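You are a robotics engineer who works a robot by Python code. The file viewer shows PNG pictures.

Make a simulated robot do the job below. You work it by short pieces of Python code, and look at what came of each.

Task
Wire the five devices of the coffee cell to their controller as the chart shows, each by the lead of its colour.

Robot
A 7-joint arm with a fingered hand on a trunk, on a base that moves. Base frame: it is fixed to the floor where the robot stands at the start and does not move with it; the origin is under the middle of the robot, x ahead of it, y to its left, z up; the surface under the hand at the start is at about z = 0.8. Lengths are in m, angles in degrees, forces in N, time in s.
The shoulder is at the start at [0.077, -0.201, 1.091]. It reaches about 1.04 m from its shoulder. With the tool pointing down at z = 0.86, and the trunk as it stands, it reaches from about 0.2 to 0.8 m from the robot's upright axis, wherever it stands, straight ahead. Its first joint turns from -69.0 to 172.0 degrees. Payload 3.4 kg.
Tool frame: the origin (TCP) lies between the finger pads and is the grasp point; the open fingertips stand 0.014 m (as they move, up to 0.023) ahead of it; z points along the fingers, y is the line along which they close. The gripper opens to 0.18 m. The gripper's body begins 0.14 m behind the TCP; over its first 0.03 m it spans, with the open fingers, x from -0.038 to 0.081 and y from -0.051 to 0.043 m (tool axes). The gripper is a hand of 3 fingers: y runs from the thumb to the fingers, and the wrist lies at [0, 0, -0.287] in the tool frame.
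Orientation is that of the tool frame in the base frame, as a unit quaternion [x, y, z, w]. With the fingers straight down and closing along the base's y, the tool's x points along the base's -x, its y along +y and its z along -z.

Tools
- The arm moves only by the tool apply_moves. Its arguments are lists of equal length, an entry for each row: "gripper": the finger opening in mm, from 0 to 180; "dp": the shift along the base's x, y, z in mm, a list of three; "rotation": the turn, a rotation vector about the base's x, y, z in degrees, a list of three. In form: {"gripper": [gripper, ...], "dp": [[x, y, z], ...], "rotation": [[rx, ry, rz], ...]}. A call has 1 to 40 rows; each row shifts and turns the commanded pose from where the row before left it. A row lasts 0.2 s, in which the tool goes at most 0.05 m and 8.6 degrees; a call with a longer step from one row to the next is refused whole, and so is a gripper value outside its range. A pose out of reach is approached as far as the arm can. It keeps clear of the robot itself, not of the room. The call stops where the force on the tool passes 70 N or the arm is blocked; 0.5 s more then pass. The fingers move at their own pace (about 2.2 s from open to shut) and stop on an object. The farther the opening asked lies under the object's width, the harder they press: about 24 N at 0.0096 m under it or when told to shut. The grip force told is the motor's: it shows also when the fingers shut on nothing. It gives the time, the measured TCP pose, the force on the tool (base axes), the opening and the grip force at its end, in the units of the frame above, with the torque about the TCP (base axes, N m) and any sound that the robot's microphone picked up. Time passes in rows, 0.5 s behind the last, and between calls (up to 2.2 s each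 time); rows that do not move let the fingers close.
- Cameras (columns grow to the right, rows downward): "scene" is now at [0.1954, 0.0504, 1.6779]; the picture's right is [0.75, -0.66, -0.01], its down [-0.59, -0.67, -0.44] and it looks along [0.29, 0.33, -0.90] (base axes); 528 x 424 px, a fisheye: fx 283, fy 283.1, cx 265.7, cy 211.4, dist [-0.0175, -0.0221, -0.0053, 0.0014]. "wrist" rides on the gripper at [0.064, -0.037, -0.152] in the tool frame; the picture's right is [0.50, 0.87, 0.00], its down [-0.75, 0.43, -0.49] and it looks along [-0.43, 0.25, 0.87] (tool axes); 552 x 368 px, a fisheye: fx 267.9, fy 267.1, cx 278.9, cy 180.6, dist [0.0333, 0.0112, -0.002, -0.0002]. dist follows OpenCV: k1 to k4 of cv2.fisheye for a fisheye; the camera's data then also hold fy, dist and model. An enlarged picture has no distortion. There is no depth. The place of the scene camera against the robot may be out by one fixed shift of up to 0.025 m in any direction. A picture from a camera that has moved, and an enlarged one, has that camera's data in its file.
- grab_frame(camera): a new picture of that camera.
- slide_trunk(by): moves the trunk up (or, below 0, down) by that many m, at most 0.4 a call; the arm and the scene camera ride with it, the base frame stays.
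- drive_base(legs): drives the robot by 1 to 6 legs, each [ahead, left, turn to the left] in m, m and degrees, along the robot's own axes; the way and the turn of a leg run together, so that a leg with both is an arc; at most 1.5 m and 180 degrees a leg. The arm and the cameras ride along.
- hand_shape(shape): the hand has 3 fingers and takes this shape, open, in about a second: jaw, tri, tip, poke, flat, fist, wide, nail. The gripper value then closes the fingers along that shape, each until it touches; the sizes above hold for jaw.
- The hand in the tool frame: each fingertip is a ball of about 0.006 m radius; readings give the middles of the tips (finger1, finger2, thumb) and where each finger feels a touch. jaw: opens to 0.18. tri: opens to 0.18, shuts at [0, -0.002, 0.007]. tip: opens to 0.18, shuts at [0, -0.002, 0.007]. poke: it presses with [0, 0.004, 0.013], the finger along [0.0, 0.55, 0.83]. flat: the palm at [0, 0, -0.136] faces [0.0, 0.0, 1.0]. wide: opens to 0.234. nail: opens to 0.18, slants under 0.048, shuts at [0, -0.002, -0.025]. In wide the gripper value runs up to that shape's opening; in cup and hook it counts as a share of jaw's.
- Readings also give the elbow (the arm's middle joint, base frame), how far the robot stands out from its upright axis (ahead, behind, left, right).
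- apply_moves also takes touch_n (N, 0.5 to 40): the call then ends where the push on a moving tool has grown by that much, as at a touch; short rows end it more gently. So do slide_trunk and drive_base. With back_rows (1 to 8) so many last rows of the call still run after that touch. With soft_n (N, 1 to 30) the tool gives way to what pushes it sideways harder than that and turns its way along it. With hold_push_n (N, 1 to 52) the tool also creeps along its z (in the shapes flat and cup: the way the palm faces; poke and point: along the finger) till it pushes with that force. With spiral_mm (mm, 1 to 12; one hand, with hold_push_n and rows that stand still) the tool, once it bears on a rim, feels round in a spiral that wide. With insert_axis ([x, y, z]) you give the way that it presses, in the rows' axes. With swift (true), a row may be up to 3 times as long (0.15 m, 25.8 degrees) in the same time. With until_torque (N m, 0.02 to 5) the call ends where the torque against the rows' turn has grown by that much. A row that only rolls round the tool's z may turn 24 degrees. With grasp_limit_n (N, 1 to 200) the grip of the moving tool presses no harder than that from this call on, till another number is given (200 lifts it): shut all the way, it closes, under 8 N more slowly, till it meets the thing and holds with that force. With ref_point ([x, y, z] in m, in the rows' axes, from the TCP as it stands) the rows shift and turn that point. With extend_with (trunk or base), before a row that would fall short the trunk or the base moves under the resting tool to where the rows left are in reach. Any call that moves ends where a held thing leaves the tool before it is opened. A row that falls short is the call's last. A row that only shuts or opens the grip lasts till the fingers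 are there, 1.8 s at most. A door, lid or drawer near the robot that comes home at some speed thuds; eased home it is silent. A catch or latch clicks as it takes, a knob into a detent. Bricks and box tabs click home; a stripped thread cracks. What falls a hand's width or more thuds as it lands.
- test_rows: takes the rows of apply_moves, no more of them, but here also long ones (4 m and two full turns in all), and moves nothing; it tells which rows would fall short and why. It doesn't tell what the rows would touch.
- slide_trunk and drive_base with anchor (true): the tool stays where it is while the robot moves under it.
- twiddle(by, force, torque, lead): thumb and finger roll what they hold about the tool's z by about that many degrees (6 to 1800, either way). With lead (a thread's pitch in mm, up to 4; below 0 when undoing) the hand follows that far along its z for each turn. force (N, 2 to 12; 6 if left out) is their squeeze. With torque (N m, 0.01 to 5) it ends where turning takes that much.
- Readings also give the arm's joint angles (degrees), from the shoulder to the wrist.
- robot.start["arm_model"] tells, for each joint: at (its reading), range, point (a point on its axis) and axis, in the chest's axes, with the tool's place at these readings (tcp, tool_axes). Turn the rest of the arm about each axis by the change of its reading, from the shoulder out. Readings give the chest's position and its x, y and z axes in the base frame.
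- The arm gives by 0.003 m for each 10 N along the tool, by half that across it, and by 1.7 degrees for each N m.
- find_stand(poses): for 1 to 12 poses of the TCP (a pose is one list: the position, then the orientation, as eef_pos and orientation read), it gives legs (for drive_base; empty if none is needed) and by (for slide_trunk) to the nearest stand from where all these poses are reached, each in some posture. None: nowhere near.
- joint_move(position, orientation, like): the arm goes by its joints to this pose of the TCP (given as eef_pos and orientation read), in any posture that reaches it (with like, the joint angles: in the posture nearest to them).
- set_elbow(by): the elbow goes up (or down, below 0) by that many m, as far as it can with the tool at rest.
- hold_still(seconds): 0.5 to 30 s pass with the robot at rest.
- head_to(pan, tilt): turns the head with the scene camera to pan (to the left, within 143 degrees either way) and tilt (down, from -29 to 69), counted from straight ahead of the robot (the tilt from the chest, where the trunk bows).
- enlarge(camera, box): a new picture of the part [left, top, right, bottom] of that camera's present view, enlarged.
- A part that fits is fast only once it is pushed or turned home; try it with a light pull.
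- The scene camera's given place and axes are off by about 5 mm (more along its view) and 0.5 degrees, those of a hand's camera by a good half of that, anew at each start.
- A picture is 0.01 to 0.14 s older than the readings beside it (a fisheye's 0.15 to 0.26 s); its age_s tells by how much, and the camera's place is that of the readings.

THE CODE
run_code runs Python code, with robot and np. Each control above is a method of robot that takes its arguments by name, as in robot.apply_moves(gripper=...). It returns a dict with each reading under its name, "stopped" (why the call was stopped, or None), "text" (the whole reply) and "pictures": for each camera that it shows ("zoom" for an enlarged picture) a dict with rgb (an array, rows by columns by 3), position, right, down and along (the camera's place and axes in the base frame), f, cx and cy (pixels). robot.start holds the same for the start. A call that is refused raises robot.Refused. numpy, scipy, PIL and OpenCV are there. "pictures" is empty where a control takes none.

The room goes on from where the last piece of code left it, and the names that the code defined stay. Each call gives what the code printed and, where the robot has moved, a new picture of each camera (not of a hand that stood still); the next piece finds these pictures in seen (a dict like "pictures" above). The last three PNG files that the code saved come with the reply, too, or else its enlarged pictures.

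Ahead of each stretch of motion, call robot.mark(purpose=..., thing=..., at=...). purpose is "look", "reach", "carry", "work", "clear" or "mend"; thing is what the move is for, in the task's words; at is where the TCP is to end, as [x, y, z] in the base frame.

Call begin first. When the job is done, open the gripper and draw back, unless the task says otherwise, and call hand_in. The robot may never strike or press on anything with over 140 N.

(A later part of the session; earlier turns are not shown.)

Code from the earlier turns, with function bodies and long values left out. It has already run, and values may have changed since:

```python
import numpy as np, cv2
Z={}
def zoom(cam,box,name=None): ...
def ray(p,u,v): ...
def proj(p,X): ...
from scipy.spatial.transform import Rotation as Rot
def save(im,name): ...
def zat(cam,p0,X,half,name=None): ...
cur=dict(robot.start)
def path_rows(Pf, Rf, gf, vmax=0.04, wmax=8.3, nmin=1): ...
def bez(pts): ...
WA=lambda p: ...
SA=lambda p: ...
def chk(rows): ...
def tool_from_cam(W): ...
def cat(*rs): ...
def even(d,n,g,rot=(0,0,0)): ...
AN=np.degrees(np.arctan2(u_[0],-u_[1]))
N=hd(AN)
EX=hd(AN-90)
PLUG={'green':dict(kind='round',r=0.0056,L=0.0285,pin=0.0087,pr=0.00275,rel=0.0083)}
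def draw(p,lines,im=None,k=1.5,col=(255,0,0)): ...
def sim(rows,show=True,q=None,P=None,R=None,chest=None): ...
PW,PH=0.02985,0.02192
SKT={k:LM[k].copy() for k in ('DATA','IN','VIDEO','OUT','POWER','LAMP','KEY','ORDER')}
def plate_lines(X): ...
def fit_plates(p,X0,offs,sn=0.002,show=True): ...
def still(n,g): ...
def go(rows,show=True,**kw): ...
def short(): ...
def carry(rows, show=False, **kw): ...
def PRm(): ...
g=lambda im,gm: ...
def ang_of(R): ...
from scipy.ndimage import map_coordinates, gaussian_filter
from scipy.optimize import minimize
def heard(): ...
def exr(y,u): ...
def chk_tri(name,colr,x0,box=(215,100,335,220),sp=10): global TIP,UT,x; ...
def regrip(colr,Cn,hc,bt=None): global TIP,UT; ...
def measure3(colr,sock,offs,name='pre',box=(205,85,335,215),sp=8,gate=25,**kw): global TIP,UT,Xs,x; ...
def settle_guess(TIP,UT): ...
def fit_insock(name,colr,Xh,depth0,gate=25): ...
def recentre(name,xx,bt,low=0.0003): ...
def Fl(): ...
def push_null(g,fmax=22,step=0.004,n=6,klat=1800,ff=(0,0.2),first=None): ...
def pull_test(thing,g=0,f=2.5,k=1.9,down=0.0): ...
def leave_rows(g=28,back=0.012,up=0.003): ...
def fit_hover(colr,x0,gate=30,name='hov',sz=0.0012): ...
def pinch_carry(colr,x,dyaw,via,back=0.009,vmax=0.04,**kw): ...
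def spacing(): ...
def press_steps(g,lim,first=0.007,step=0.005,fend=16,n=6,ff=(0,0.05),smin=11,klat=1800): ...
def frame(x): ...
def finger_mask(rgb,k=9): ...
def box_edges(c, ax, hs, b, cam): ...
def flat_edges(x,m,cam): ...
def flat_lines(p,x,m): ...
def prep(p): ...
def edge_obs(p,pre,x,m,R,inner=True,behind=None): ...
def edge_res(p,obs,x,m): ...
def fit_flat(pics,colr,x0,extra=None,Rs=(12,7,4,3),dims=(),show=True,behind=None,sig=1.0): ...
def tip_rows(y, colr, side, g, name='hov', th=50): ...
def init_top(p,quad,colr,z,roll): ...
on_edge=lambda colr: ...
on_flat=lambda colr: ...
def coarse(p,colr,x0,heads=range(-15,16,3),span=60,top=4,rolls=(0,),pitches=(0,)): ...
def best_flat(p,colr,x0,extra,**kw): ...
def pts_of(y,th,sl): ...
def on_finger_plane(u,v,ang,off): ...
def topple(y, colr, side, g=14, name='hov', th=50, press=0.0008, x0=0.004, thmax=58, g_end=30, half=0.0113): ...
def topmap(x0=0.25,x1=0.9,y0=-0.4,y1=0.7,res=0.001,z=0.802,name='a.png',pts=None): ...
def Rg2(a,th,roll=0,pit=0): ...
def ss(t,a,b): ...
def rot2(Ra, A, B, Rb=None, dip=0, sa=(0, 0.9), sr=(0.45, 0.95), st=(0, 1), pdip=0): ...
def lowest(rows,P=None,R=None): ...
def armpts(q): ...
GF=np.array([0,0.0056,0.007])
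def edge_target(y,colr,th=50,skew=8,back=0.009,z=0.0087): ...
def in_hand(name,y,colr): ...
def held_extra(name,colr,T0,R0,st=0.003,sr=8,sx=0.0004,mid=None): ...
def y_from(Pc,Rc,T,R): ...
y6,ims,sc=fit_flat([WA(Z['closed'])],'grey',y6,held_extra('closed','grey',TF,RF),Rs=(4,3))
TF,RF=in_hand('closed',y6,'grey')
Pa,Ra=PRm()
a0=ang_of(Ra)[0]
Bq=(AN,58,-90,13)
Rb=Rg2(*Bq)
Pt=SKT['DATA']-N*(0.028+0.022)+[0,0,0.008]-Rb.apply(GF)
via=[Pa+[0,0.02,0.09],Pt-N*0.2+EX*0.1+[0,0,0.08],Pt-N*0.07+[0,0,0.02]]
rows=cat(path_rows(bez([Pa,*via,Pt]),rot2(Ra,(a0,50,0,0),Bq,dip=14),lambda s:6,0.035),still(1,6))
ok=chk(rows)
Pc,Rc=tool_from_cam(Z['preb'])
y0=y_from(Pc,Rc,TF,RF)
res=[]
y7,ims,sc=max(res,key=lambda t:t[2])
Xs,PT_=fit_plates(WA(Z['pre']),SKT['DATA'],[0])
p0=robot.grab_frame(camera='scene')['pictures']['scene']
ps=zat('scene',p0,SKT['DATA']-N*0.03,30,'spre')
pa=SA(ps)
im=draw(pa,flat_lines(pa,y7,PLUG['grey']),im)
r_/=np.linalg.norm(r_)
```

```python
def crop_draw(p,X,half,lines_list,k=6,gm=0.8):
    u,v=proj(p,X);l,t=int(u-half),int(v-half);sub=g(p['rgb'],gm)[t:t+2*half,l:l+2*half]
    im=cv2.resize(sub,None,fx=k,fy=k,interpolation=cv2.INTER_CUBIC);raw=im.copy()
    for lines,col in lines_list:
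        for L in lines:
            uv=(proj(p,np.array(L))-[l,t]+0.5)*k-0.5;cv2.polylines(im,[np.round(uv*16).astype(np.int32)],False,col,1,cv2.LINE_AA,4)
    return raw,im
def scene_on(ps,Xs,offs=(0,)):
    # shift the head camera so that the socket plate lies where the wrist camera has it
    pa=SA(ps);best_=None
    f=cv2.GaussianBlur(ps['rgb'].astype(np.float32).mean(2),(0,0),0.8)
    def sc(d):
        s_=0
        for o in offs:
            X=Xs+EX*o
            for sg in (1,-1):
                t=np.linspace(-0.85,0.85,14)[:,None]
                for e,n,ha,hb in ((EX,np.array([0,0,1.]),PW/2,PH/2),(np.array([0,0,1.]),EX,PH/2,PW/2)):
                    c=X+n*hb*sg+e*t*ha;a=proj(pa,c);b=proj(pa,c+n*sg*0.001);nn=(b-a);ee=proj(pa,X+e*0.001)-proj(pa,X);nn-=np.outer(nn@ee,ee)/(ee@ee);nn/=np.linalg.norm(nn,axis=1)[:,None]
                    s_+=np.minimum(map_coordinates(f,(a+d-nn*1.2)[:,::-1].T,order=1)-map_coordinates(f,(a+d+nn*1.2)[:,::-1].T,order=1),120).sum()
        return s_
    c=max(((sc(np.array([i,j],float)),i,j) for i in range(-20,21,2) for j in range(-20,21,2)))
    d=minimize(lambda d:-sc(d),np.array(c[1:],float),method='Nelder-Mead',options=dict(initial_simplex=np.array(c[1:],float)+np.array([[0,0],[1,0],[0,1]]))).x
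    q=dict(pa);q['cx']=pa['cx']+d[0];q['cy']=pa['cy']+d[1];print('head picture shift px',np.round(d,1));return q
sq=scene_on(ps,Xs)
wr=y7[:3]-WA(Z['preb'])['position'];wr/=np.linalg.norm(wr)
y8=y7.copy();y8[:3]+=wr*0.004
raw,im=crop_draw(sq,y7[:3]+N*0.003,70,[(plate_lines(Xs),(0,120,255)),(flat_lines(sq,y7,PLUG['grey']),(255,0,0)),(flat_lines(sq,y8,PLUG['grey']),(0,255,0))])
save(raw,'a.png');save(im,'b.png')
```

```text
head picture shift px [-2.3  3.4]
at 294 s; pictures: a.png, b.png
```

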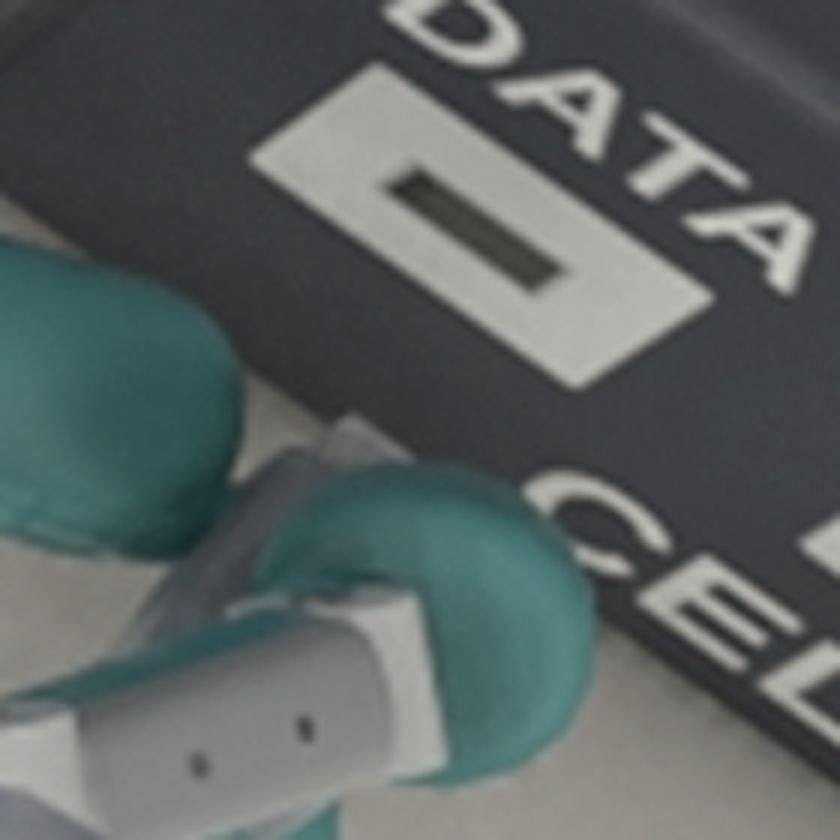

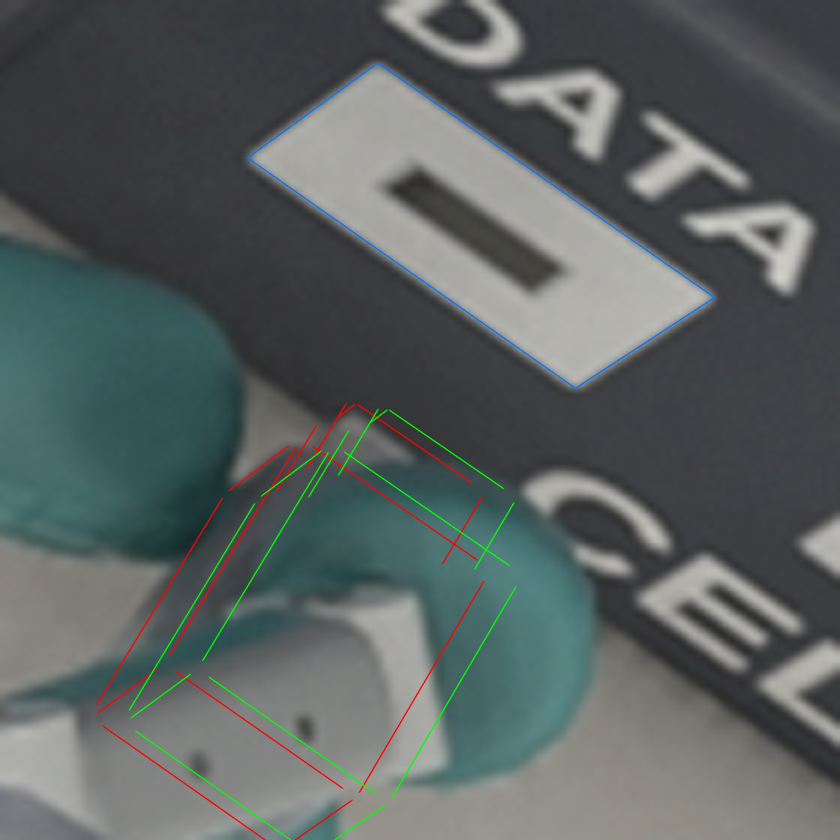

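```python
for dl in (3,7,11):
    Rr=Rot.from_euler('x',-dl,degrees=True);T0=GF+Rr.apply(TF-GF);R0=Rr*RF
    ex_=held_extra('preb','grey',T0,R0,sx=0.004,sr=12)
    ya,_,_=fit_flat([WA(Z['preb'])],'grey',y_from(Pc,Rc,T0,R0),ex_,Rs=(14,9,5,3),show=False)
    yb,ims,sc=fit_flat([WA(Z['preb']),sq],'grey',ya,ex_,Rs=(4,3,3,2))
pq=WA(zoom('wrist',[225,88,289,152]))
def on_panel(p,u,v,X):
    r_=ray(p,u,v);o=np.array(p['position']);r_=np.array(r_).ravel();P_=o+r_*((X-o)@N)/(r_@N);return np.round([(P_-X)@EX*1000,(P_[2]-X[2])*1000],2)
print('dark',[on_panel(pq,*c,Xs) for c in ((214,245),(323,279),(293,321),(182,287))])
print('rim',[on_panel(pq,*c,Xs) for c in ((211,236),(331,276),(293,327),(173,289))])
raw,im=crop_draw(sq,yb[:3]+N*0.003,70,[(plate_lines(Xs),(0,120,255)),(flat_lines(sq,yb,PLUG['grey']),(255,0,0))]);save(im,'b.png');save(ims[0],'a.png')
```

```text
flat fit [ 0.7306  0.2809  0.8453  7.4551 -8.6582  1.0242] 
 sd [0.0002 0.0003 0.0002 0.5496 0.2255 0.4153] n [111, 9] score 107 extra [-0.5 -0.3  0.3  0.5  0.3 -0.2]
flat fit [ 0.7305  0.2796  0.8454  4.1791 -9.0581 -0.4675] 
 sd [0.0002 0.0003 0.0002 0.5403 0.2237 0.4534] n [103, 12] score 104 extra [-0.6 -0.4  0.4  0.2  0.4 -0.1]
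flat fit [ 0.7304  0.2796  0.8455  3.9796 -9.0541 -0.5877] 
 sd [0.0002 0.0003 0.0001 0.5037 0.217  0.4521] n [102, 12] score 104 extra [-0.6 -0.4  0.5  0.3  0.4  0.2]
Traceback (most recent call last):
  File "code190", line 9, in <module>
    print('dark',[on_panel(pq,*c,Xs) for c in ((214,245),(323,279),(293,321),(182,287))])
                  ~~~~~~~~^^^^^^^^^^
  File "code190", line 8, in on_panel
    r_=ray(p,u,v);o=np.array(p['position']);r_=np.array(r_).ravel();P_=o+r_*((X-o)@N)/(r_@N);return np.round([(P_-X)@EX*1000,(P_[2]-X[2])*1000],2)
                                                                                       ~~^~
ValueError: matmul: Input operand 1 has a mismatch in its core dimension 0, with gufunc signature (n?,k),(k,m?)->(n?,m?) (size 3 is different from 6)
at 294 s; pictures: 890_zoom.png
```

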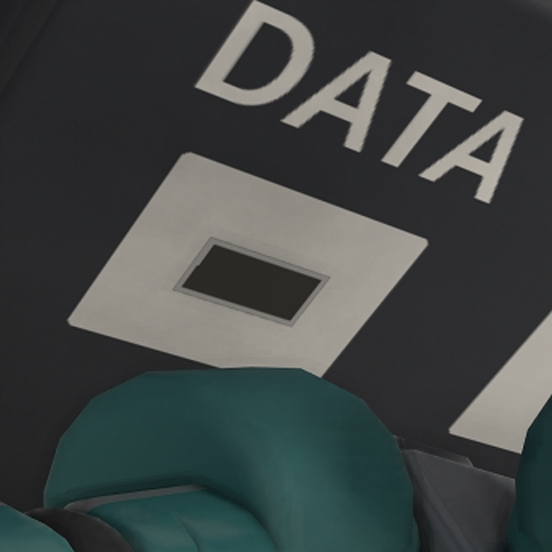

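```python
def on_panel(p,u,v,X):
    o,r_=ray(p,u,v);P_=o+r_*((X-o)@N)/(r_@N);return np.round([(P_-X)@EX*1000,(P_[2]-X[2])*1000],2).tolist()
print('dark',[on_panel(pq,*c,Xs) for c in ((214,245),(323,279),(293,321),(182,287))])
print('rim',[on_panel(pq,*c,Xs) for c in ((211,236),(331,276),(293,327),(173,289))])
def stretch(p,lo=25,hi=135):
    q=dict(p);q['rgb']=np.clip((cv2.GaussianBlur(p['rgb'].astype(np.float32),(0,0),0.7)-lo)/(hi-lo)*255,0,255).astype(np.uint8);return q
yA=np.array([0.7306,0.2809,0.8453,7.4551,-8.6582,1.0242]);yB=yb.copy()
pw=stretch(WA(Z['preb']));ctr=yA[:3]-N*0.024
raw,im=crop_draw(pw,ctr,170,[(flat_lines(pw,yA,PLUG['grey']),(255,0,0)),(flat_lines(pw,yB,PLUG['grey']),(0,255,0))],k=3,gm=1);save(raw,'a.png');save(im,'b.png')
raw,im=crop_draw(sq,yb[:3]-N*0.008,45,[(flat_lines(sq,yA,PLUG['grey']),(255,0,0)),(flat_lines(sq,yB,PLUG['grey']),(0,255,0))],k=9);save(im,'c.png')
```

```text
dark [[-5.99, 2.46], [7.03, 2.79], [7.26, -2.96], [-6.16, -3.11]]
rim [[-6.87, 3.29], [7.6, 3.41], [7.74, -3.64], [-6.88, -3.64]]
at 294 s; pictures: a.png, b.png, c.png
```

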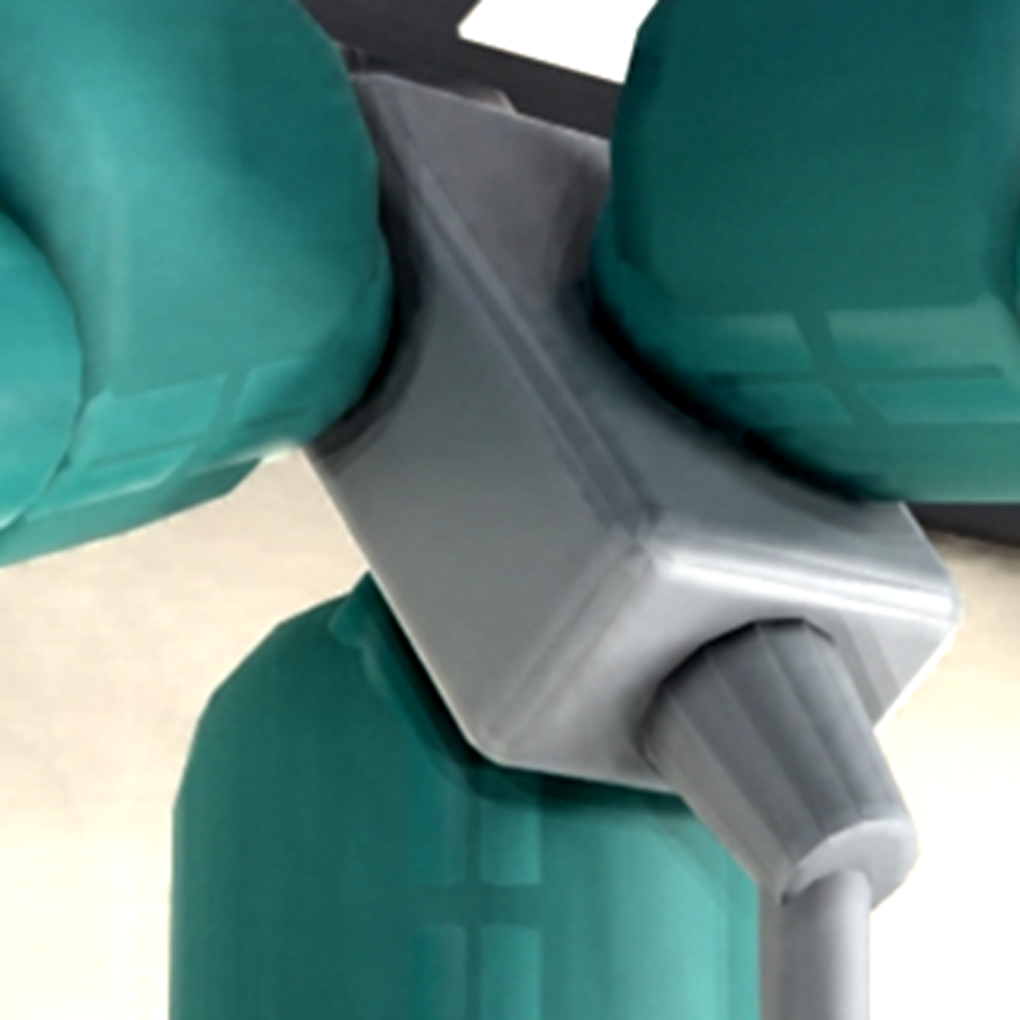

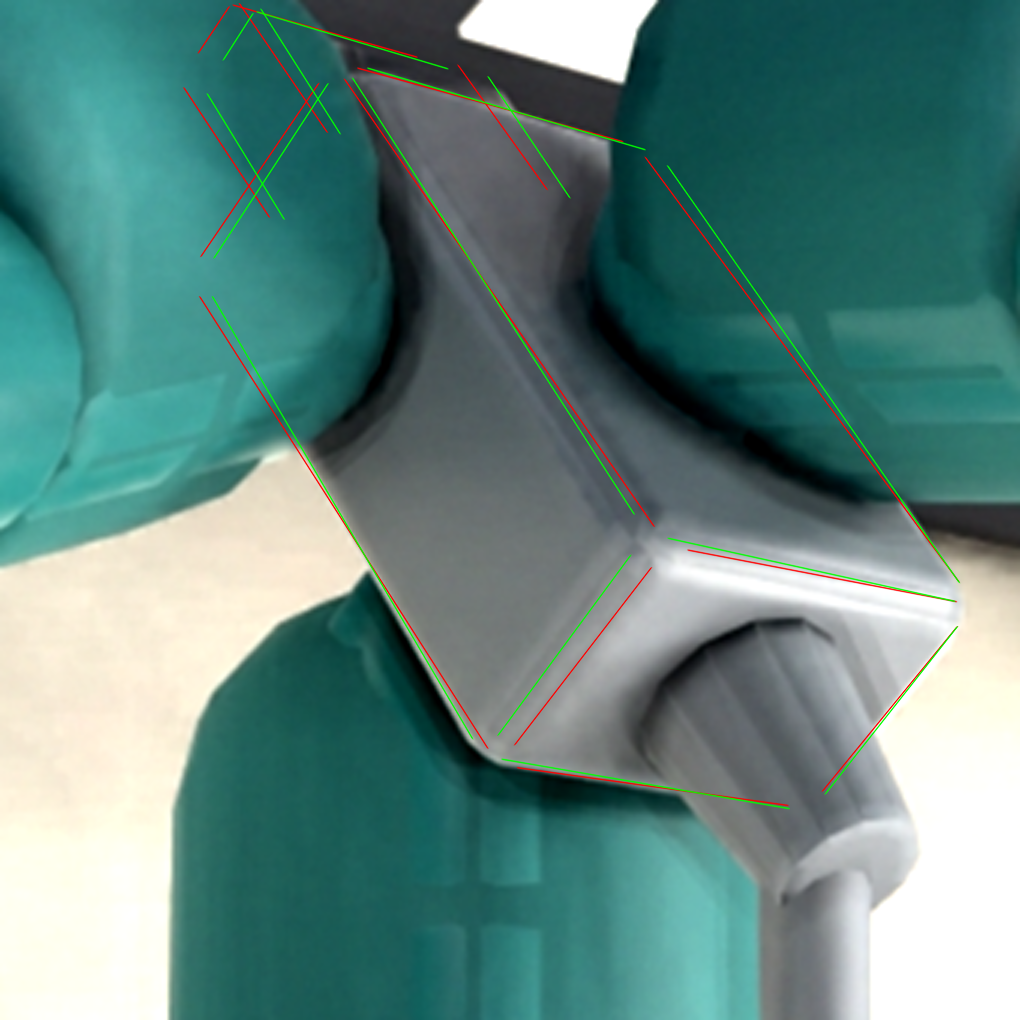

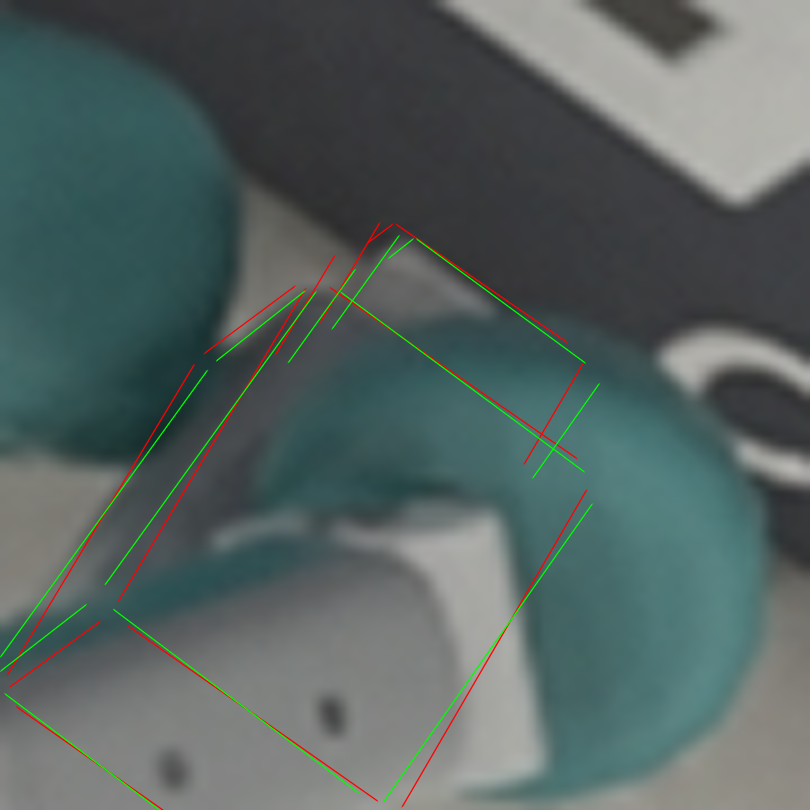

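```python
TF,RF=in_hand('preb',yB,'grey')
def Rplug(a,pitch,roll): return Rot.from_euler('ZYX',[a,-pitch,roll],degrees=True)
def align_flat(name,TF,RF,Xs,gap,g_,pitch,dz=0,n=3,roll=0):
    Pc,Rc=tool_from_cam(Z[name]);Ri=Rplug(AN,pitch,roll)*RF.inv();Pt=Xs-N*gap+[0,0,dz]-Ri.apply(TF)
    rv=np.degrees((Ri*Rc.inv()).as_rotvec());n=max(n,int(np.ceil(np.linalg.norm(rv)/5)));print('align shift',np.round((Pt-Pc)*1000,1),'turn',np.round(rv,1))
    return even(Pt-Pc,n,g_,rv),Pt
def measure_flat(colr,sock,name,offs=(0,),scene=True,fitsock=True,Rs=(5,4,3,2),box=(232,105,324,197),sr=3,wide=(205,85,335,215)):
    global TF,RF,Xs,yF
    Z[name]=zoom('wrist',box);Pc,Rc=tool_from_cam(Z[name]);pw=WA(Z[name]);pics=[pw]
    if fitsock: Xs,_=fit_plates(WA(zoom('wrist',wide)),Xs,list(offs))
    if scene:
        p0=robot.grab_frame(camera='scene')['pictures']['scene'];Z['s'+name]=zat('scene',p0,Xs-N*0.02,30);sq=scene_on(Z['s'+name],Xs,offs);pics.append(sq)
    yF,ims,sc=fit_flat(pics,colr,y_from(Pc,Rc,TF,RF),held_extra(name,colr,TF,RF,sx=0.004,sr=sr),Rs=Rs)
    TF,RF=in_hand(name,yF,colr);d=Xs-yF[:3];print('to go: fwd,right,up',np.round([d@N*1000,d@EX*1000,d[2]*1000],2),'yaw err',round(yF[3]-AN,1),'pitch',round(yF[4],1),'roll',round(yF[5],1))
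    L_=lambda p:[(plate_lines(Xs),(0,120,255)),(flat_lines(p,yF,PLUG[colr]),(255,0,0))]
    q=stretch(pw,15,190);save(crop_draw(q,yF[:3]-N*0.02,175,L_(q),k=2.5,gm=1)[1],'a.png')
    if scene: raw,im=crop_draw(sq,yF[:3]-N*0.004,50,L_(sq),k=6);save(np.hstack([raw,im]),'b.png')
    return d
rows,Pt=align_flat('preb',TF,RF,Xs,0.004,6,-8.5,dz=0.0008,n=3);rows=cat(rows,still(1,6));print(np.round(lowest(rows)[-1]*1000,1))
robot.mark(purpose="carry",thing="grey plug to the DATA socket",at=list(Pt))
go(rows,False);short()
d=measure_flat('grey','DATA','pre2',offs=(0,),fitsock=False)
```

```text
lean 59.8 skew 3.7 roll skew -0.3 pinch from rear 11.4 off the axis -1.3 -2.3
align shift [19.5  6.2 -3.3] turn [ 0.6 -0.5  1.7]
[100.4  76.8  51.4   3.   10.8  20.9  42.9  37.8  33.4  33.4 147.5  74.9  65.3  37.6]
 t 294.8 P [0.721, 0.2905, 0.8464] F [0.1, -0.4, 0.1] open 0.0126 grip 5.4 tips [[10.8, 5.9, 6.3], [-10.9, 6.4, 7.0], [-0.4, -10.9, 7.2]] ['touch: [[0.0061, 0.0062, 0.0074], [-0.0063, 0.0055, 0.0061], [0.0, -0.006, 0.0093]]'] 
head picture shift px [-2.   3.7]
flat fit [ 0.7503  0.2861  0.8416  4.9859 -9.0393 -1.3215] 
 sd [0.0002 0.0003 0.0002 0.387  0.1573 0.4068] n [105, 13] score 105 extra [-0.5 -0.2 -0.2 -0.3  0.  -0.2]
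lean 60.3 skew 3.6 roll skew -1.3 pinch from rear 10.9 off the axis -0.5 -1.9
to go: fwd,right,up [ 3.87 -0.65 -0.04] yaw err -0.8 pitch -9.0 roll -1.3
at 295 s; pictures: scene, wrist, a.png, b.png
```

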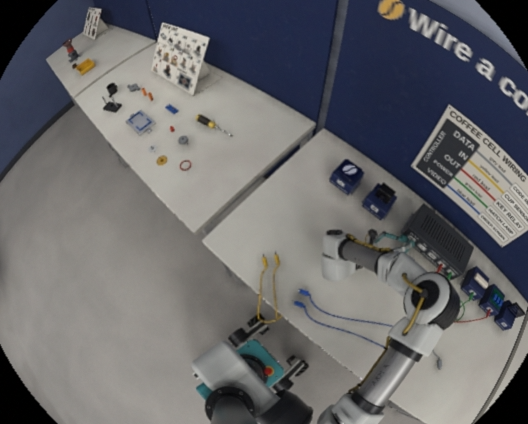

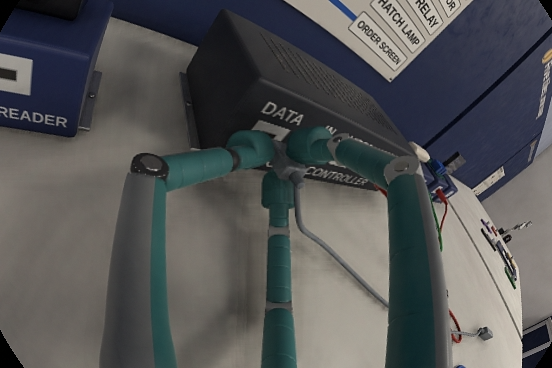

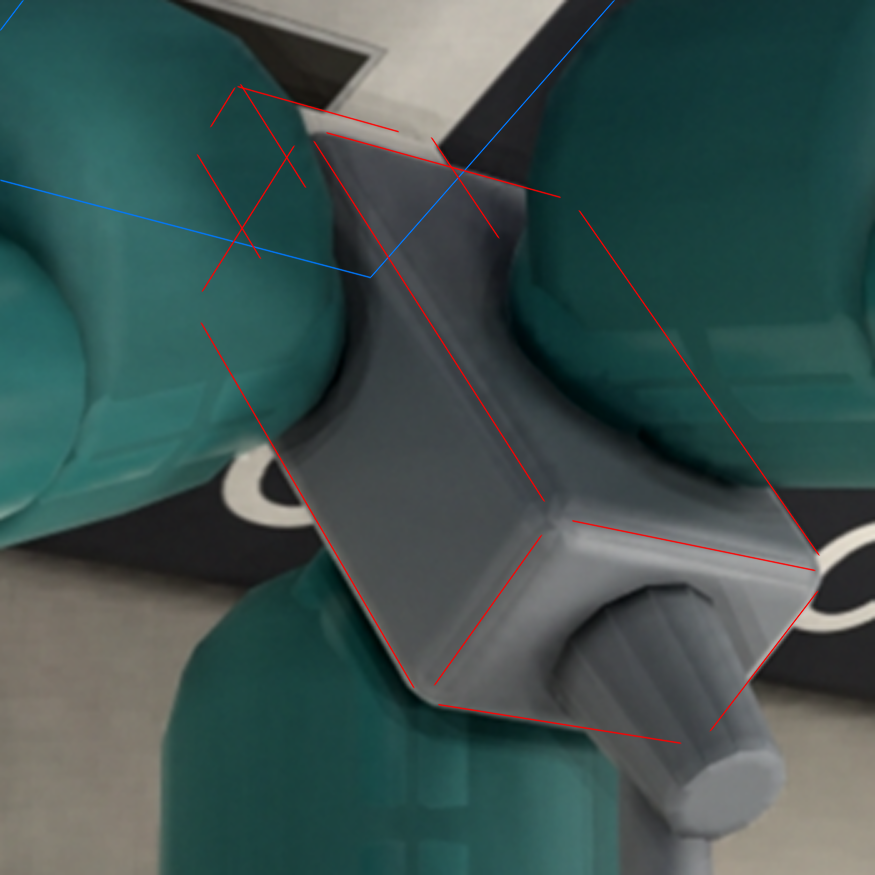

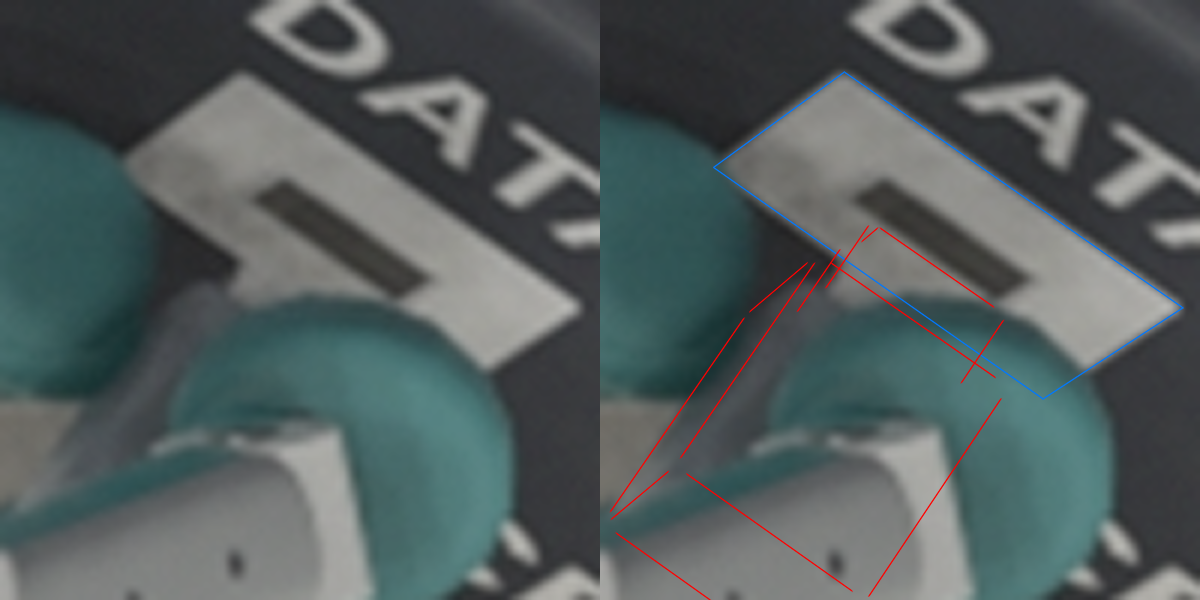

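```python
Xs_first=Xs.copy()
pwide=WA(zoom('wrist',[205,85,335,215]))
Xa,PT_=fit_plates(pwide,Xs,[0]);print((Xa-Xs)@N*1000,(Xa-Xs)@EX*1000,(Xa-Xs)[2]*1000)
pq=WA(zoom('wrist',[232,100,324,192]))
save(draw(pq,plate_lines(Xa),draw(pq,plate_lines(Xs)),col=(0,120,255)),'c.png')
d=measure_flat('grey','DATA','pre2',offs=(0,),fitsock=True)
```

```text
socket [0.7569 0.287  0.8396] n 0.7819 spacing 1.0 rot [ 0.06  0.08 -0.24] pts [[9, 7, 15, 0]] med mm 0.011
2.8011132404859147 0.3776599497556282 -1.9404831821683288
socket [0.7569 0.287  0.8396] n 0.782 spacing 1.0 rot [ 0.07  0.08 -0.23] pts [[9, 7, 15, 0]] med mm 0.01
head picture shift px [-3.6  5.8]
flat fit [ 0.7503  0.2861  0.8416  4.9211 -9.0368 -1.7354] 
 sd [0.0002 0.0002 0.0001 0.3684 0.1535 0.4306] n [100, 8] score 93 extra [-0.5 -0.2 -0.  -0.1 -0.  -0. ]
lean 60.4 skew 3.6 roll skew -1.7 pinch from rear 10.9 off the axis -0.5 -1.9
to go: fwd,right,up [ 6.67 -0.26 -1.96] yaw err -0.9 pitch -9.0 roll -1.7
at 295 s; pictures: c.png, a.png, b.png
```

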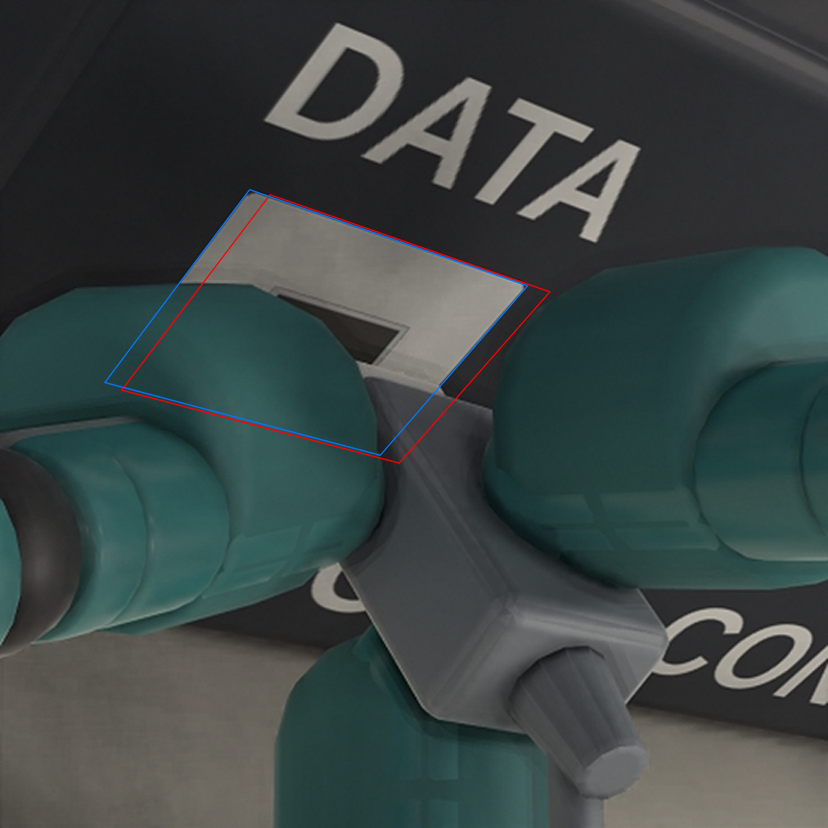

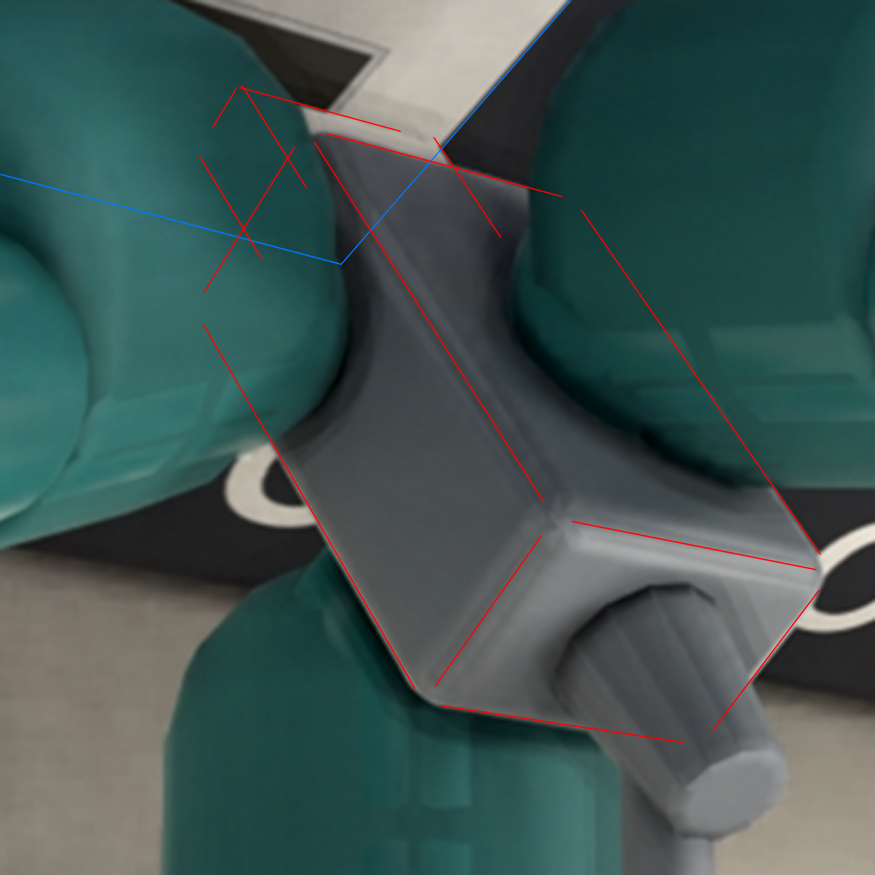

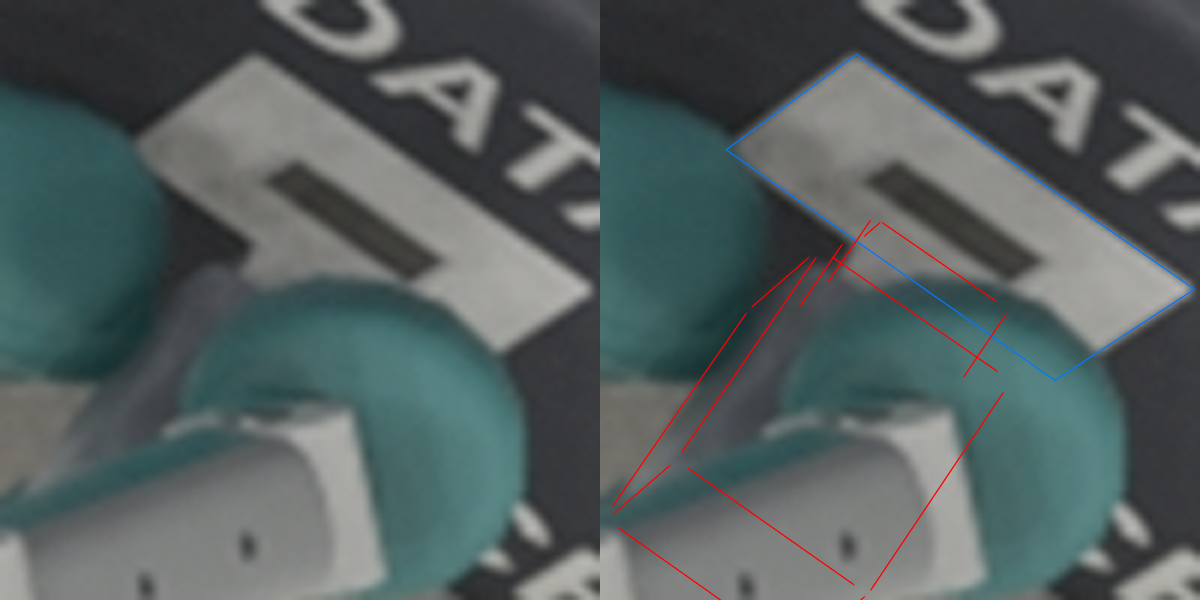

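```python
ps=Z['spre2'];wr=Xs-WA(Z['pre2'])['position'];wr/=np.linalg.norm(wr)
out=[]
for t in (0,-0.002,-0.004):
    Xt=Xs+wr*t;sq=scene_on(ps,Xt);q=stretch(sq,30,190)
    raw,im=crop_draw(q,yF[:3]-N*0.010,34,[(plate_lines(Xt),(0,120,255)),(flat_lines(q,yF,PLUG['grey']),(255,0,0))],k=8,gm=1);out.append(im)
    d=Xt-yF[:3];print(t,np.round([d@N*1000,d@EX*1000,d[2]*1000],2))
save(np.vstack([np.hstack([raw,out[0]]),np.hstack(out[1:])]),'a.png')
```

```text
head picture shift px [-3.6  5.8]
0 [ 6.67 -0.26 -1.96]
head picture shift px [-1.   6.2]
-0.002 [ 5.36 -1.44 -1.02]
head picture shift px [1.5 6.5]
-0.004 [ 4.05 -2.63 -0.07]
at 295 s; pictures: a.png
```

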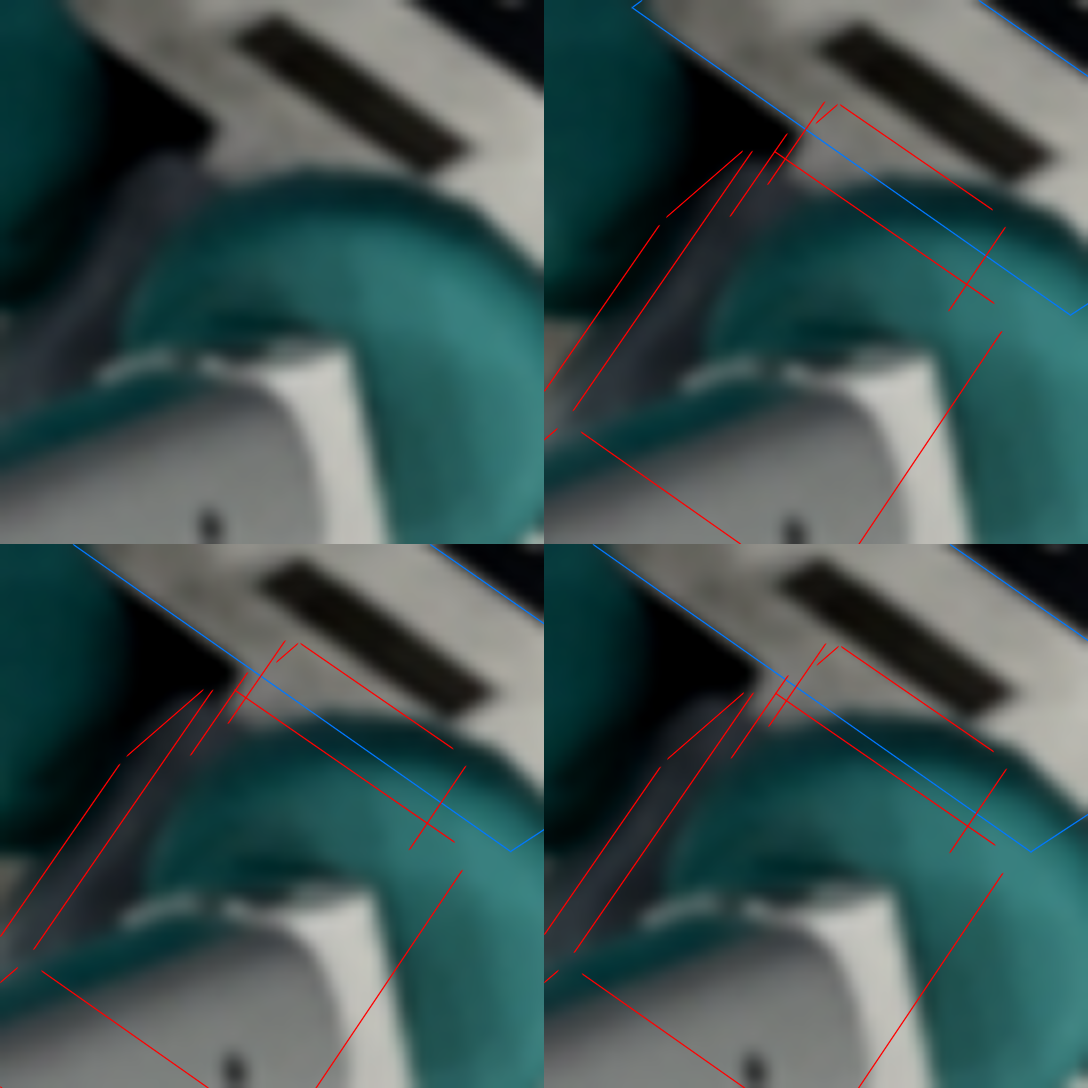

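```python
Xs=Xs-wr*0.002;d=Xs-yF[:3]
def enter_flat(name,d,g_,thing,depth=0.011,up=0.0003,slope=-0.06,tn=4,pitch=None,step=0.002):
    Pc,Rc=tool_from_cam(Z[name]);dR=Rplug(AN,yF[4] if pitch is None else pitch,0)*Rplug(*yF[3:6]).inv();tip=Rc.apply(TF)
    sh=N*min(0.002,d@N-0.002)+EX*(d@EX)+[0,0,d[2]+up-slope*(d@N-0.002)]+tip-dR.apply(tip)
    L_=d@N-min(0.002,d@N-0.002)+depth;n=int(np.ceil(L_/step))
    rows=cat(even(sh,1,g_,np.degrees(dR.as_rotvec())),even(N*L_+[0,0,slope*L_],n,g_))
    Pa=PRm()[0];print('lowest at the end',np.round(lowest(rows)[-1].min()*1000,1))
    robot.mark(purpose="work",thing=thing,at=list(Pa+N*(d@N+0.006)))
    go(rows,False,touch_n=tn);short();tr=(PRm()[0]-Pa)@N
    print('travel',round(tr*1000,1),'depth by travel',round((tr-d@N)*1000,1),'F',np.round(Fl(),1),heard())
enter_flat('pre2',d,6,"grey plug into DATA")
d=measure_flat('grey','DATA','in1',fitsock=False)
```

```text
lowest at the end 3.5
 t 296.5 P [0.7272, 0.2941, 0.8463] F [-1.2, -0.4, 0.3] open 0.0127 grip 5.5 tips [[9.8, 7.4, 6.6], [-11.8, 6.4, 7.5], [0.0, -10.2, 6.9]] ['touch: [[0.006, 0.0064, 0.0071], [-0.0054, 0.0069, 0.0057], [0.0003, -0.0063, 0.0103]]'] stopped in row 6: the force on the tool changed by as much as was asked; the commanded pose now lies on the row's line, as far along as the tool got
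travel 6.3 depth by travel 1.0 F [-1.2  0.3  0.3] []
head picture shift px [-0.5  6.1]
flat fit [ 0.7548  0.2888  0.8422  3.4534 -9.9318  0.0423] 
 sd [0.0002 0.0002 0.0002 0.4748 0.1691 0.3829] n [56, 11] score 59 extra [-0.7 -0.7  0.6  0.2  0.3 -0.8]
lean 62.7 skew 2.6 roll skew -1.1 pinch from rear 12.5 off the axis -2.0 -2.7
to go: fwd,right,up [ 0.58  0.8  -1.68] yaw err -2.3 pitch -9.9 roll 0.0
at 296 s; pictures: scene, wrist, a.png, b.png
```

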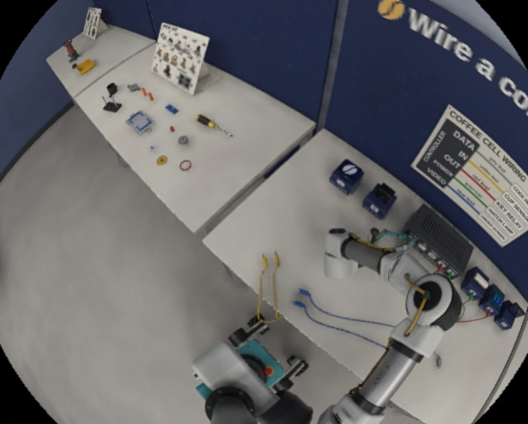

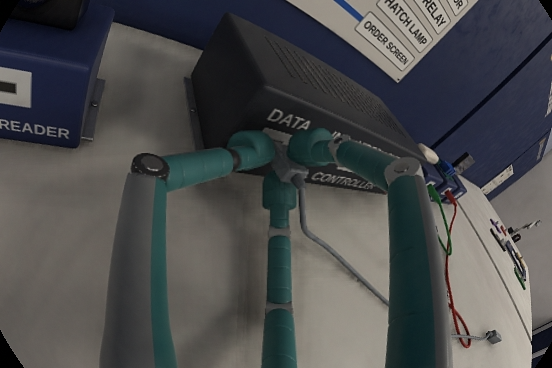

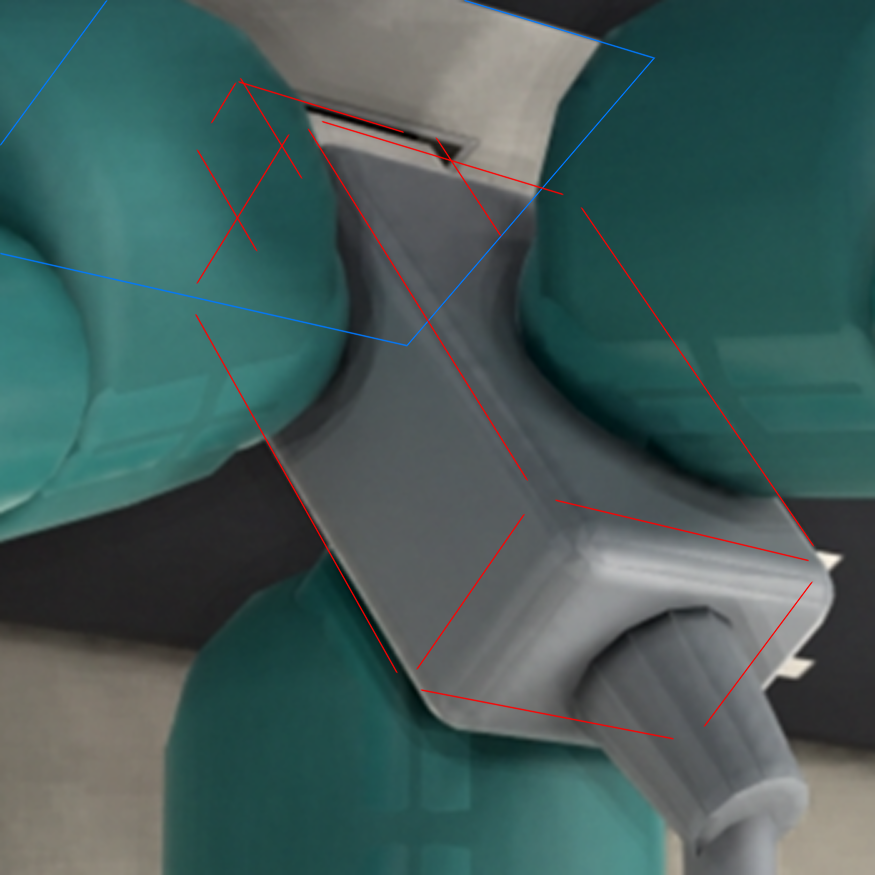

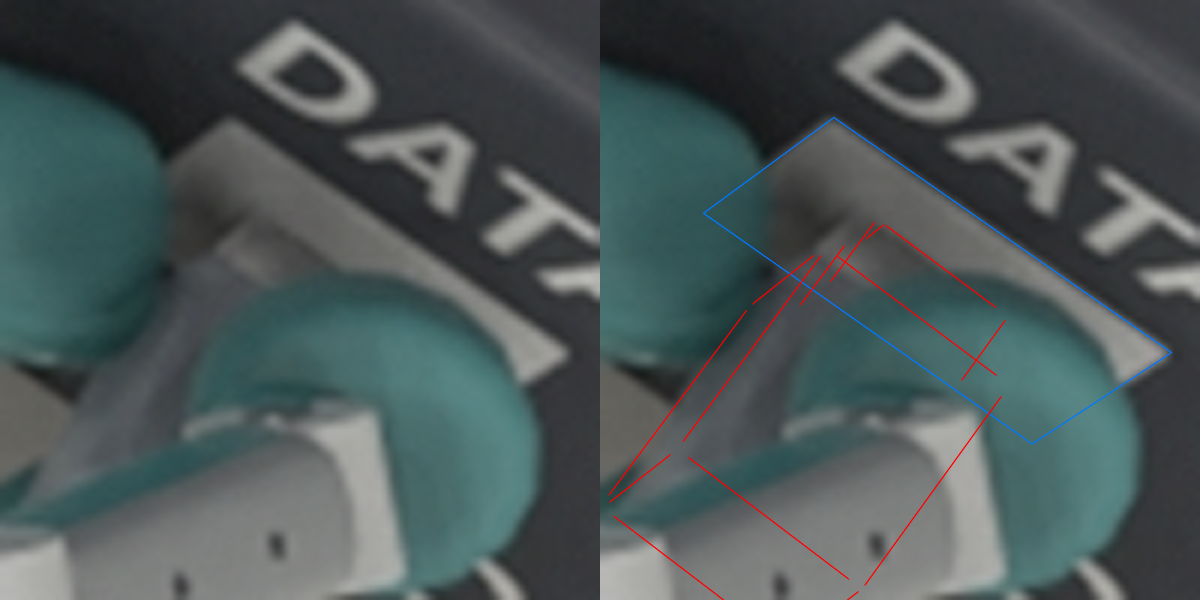

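```python
TF0,RF0=in_hand('preb',yB,'grey')
Pc,Rc=tool_from_cam(Z['in1']);pw=WA(Z['in1']);res=[]
for dl in (-6,-3,0):
  for bk in (0.001,0.002):
    Rr=Rot.from_euler('x',-dl,degrees=True);R0=Rr*RF0;T0=GF+Rr.apply(TF0-GF)-R0.apply([bk,0,0])
    res.append(fit_flat([pw],'grey',y_from(Pc,Rc,T0,R0),held_extra('in1','grey',T0,R0,sx=0.004,sr=8),Rs=(12,8,5,3,2),show=False));print(dl,bk,round(res[-1][2]),np.round(res[-1][0],4))
yF,ims,sc=max(res,key=lambda t:t[2]);TF,RF=in_hand('in1',yF,'grey')
def slot_lines(X,w=0.0132,h=0.0056): return [np.array([X+EX*w/2*i+np.array([0,0,h/2*j]) for i,j in((1,1),(1,-1),(-1,-1),(-1,1),(1,1))])]
q=stretch(pw,15,190);raw,im=crop_draw(q,yF[:3]-N*0.02,175,[(plate_lines(Xs)+slot_lines(Xs),(0,120,255)),(flat_lines(q,yF,PLUG['grey']),(255,0,0))],k=2.5,gm=1);save(im,'a.png')
pz=WA(zoom('wrist',[245,105,309,169]));save(crop_draw(stretch(pz,15,190),Xs+EX*0.004,70,[],k=6,gm=1)[0],'b.png')
sq=scene_on(Z['sin1'],Xs);q=stretch(sq,20,170)
raw,im=crop_draw(q,Xs-N*0.004,30,[(plate_lines(Xs)+slot_lines(Xs),(0,120,255)),(flat_lines(q,yF,PLUG['grey']),(255,0,0))],k=9,gm=1);save(np.hstack([raw,im]),'c.png')
d=Xs-yF[:3];print(np.round([d@N*1000,d@EX*1000,d[2]*1000],2))
```

```text
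lean 59.8 skew 3.7 roll skew -0.3 pinch from rear 11.4 off the axis -1.3 -2.3
-6 0.001 110 [ 0.754   0.2904  0.8423  9.9682 -8.305   3.0572]
-6 0.002 114 [ 0.7539  0.2913  0.8423 12.3094 -8.1016  4.1833]
-3 0.001 113 [ 0.754   0.2904  0.8423  9.9037 -8.3177  3.0194]
-3 0.002 110 [ 0.754   0.2904  0.8423  9.9567 -8.3025  3.0504]
0 0.001 104 [ 0.7538  0.2887  0.8425  5.1256 -8.6834 -0.1532]
0 0.002 118 [ 0.7538  0.2886  0.8426  4.9369 -8.4999 -0.5787]
lean 61.2 skew 4.0 roll skew -2.0 pinch from rear 13.5 off the axis -1.2 -2.3
head picture shift px [-0.5  6.1]
[ 1.66  0.73 -2.02]
at 296 s; pictures: a.png, b.png, c.png
```

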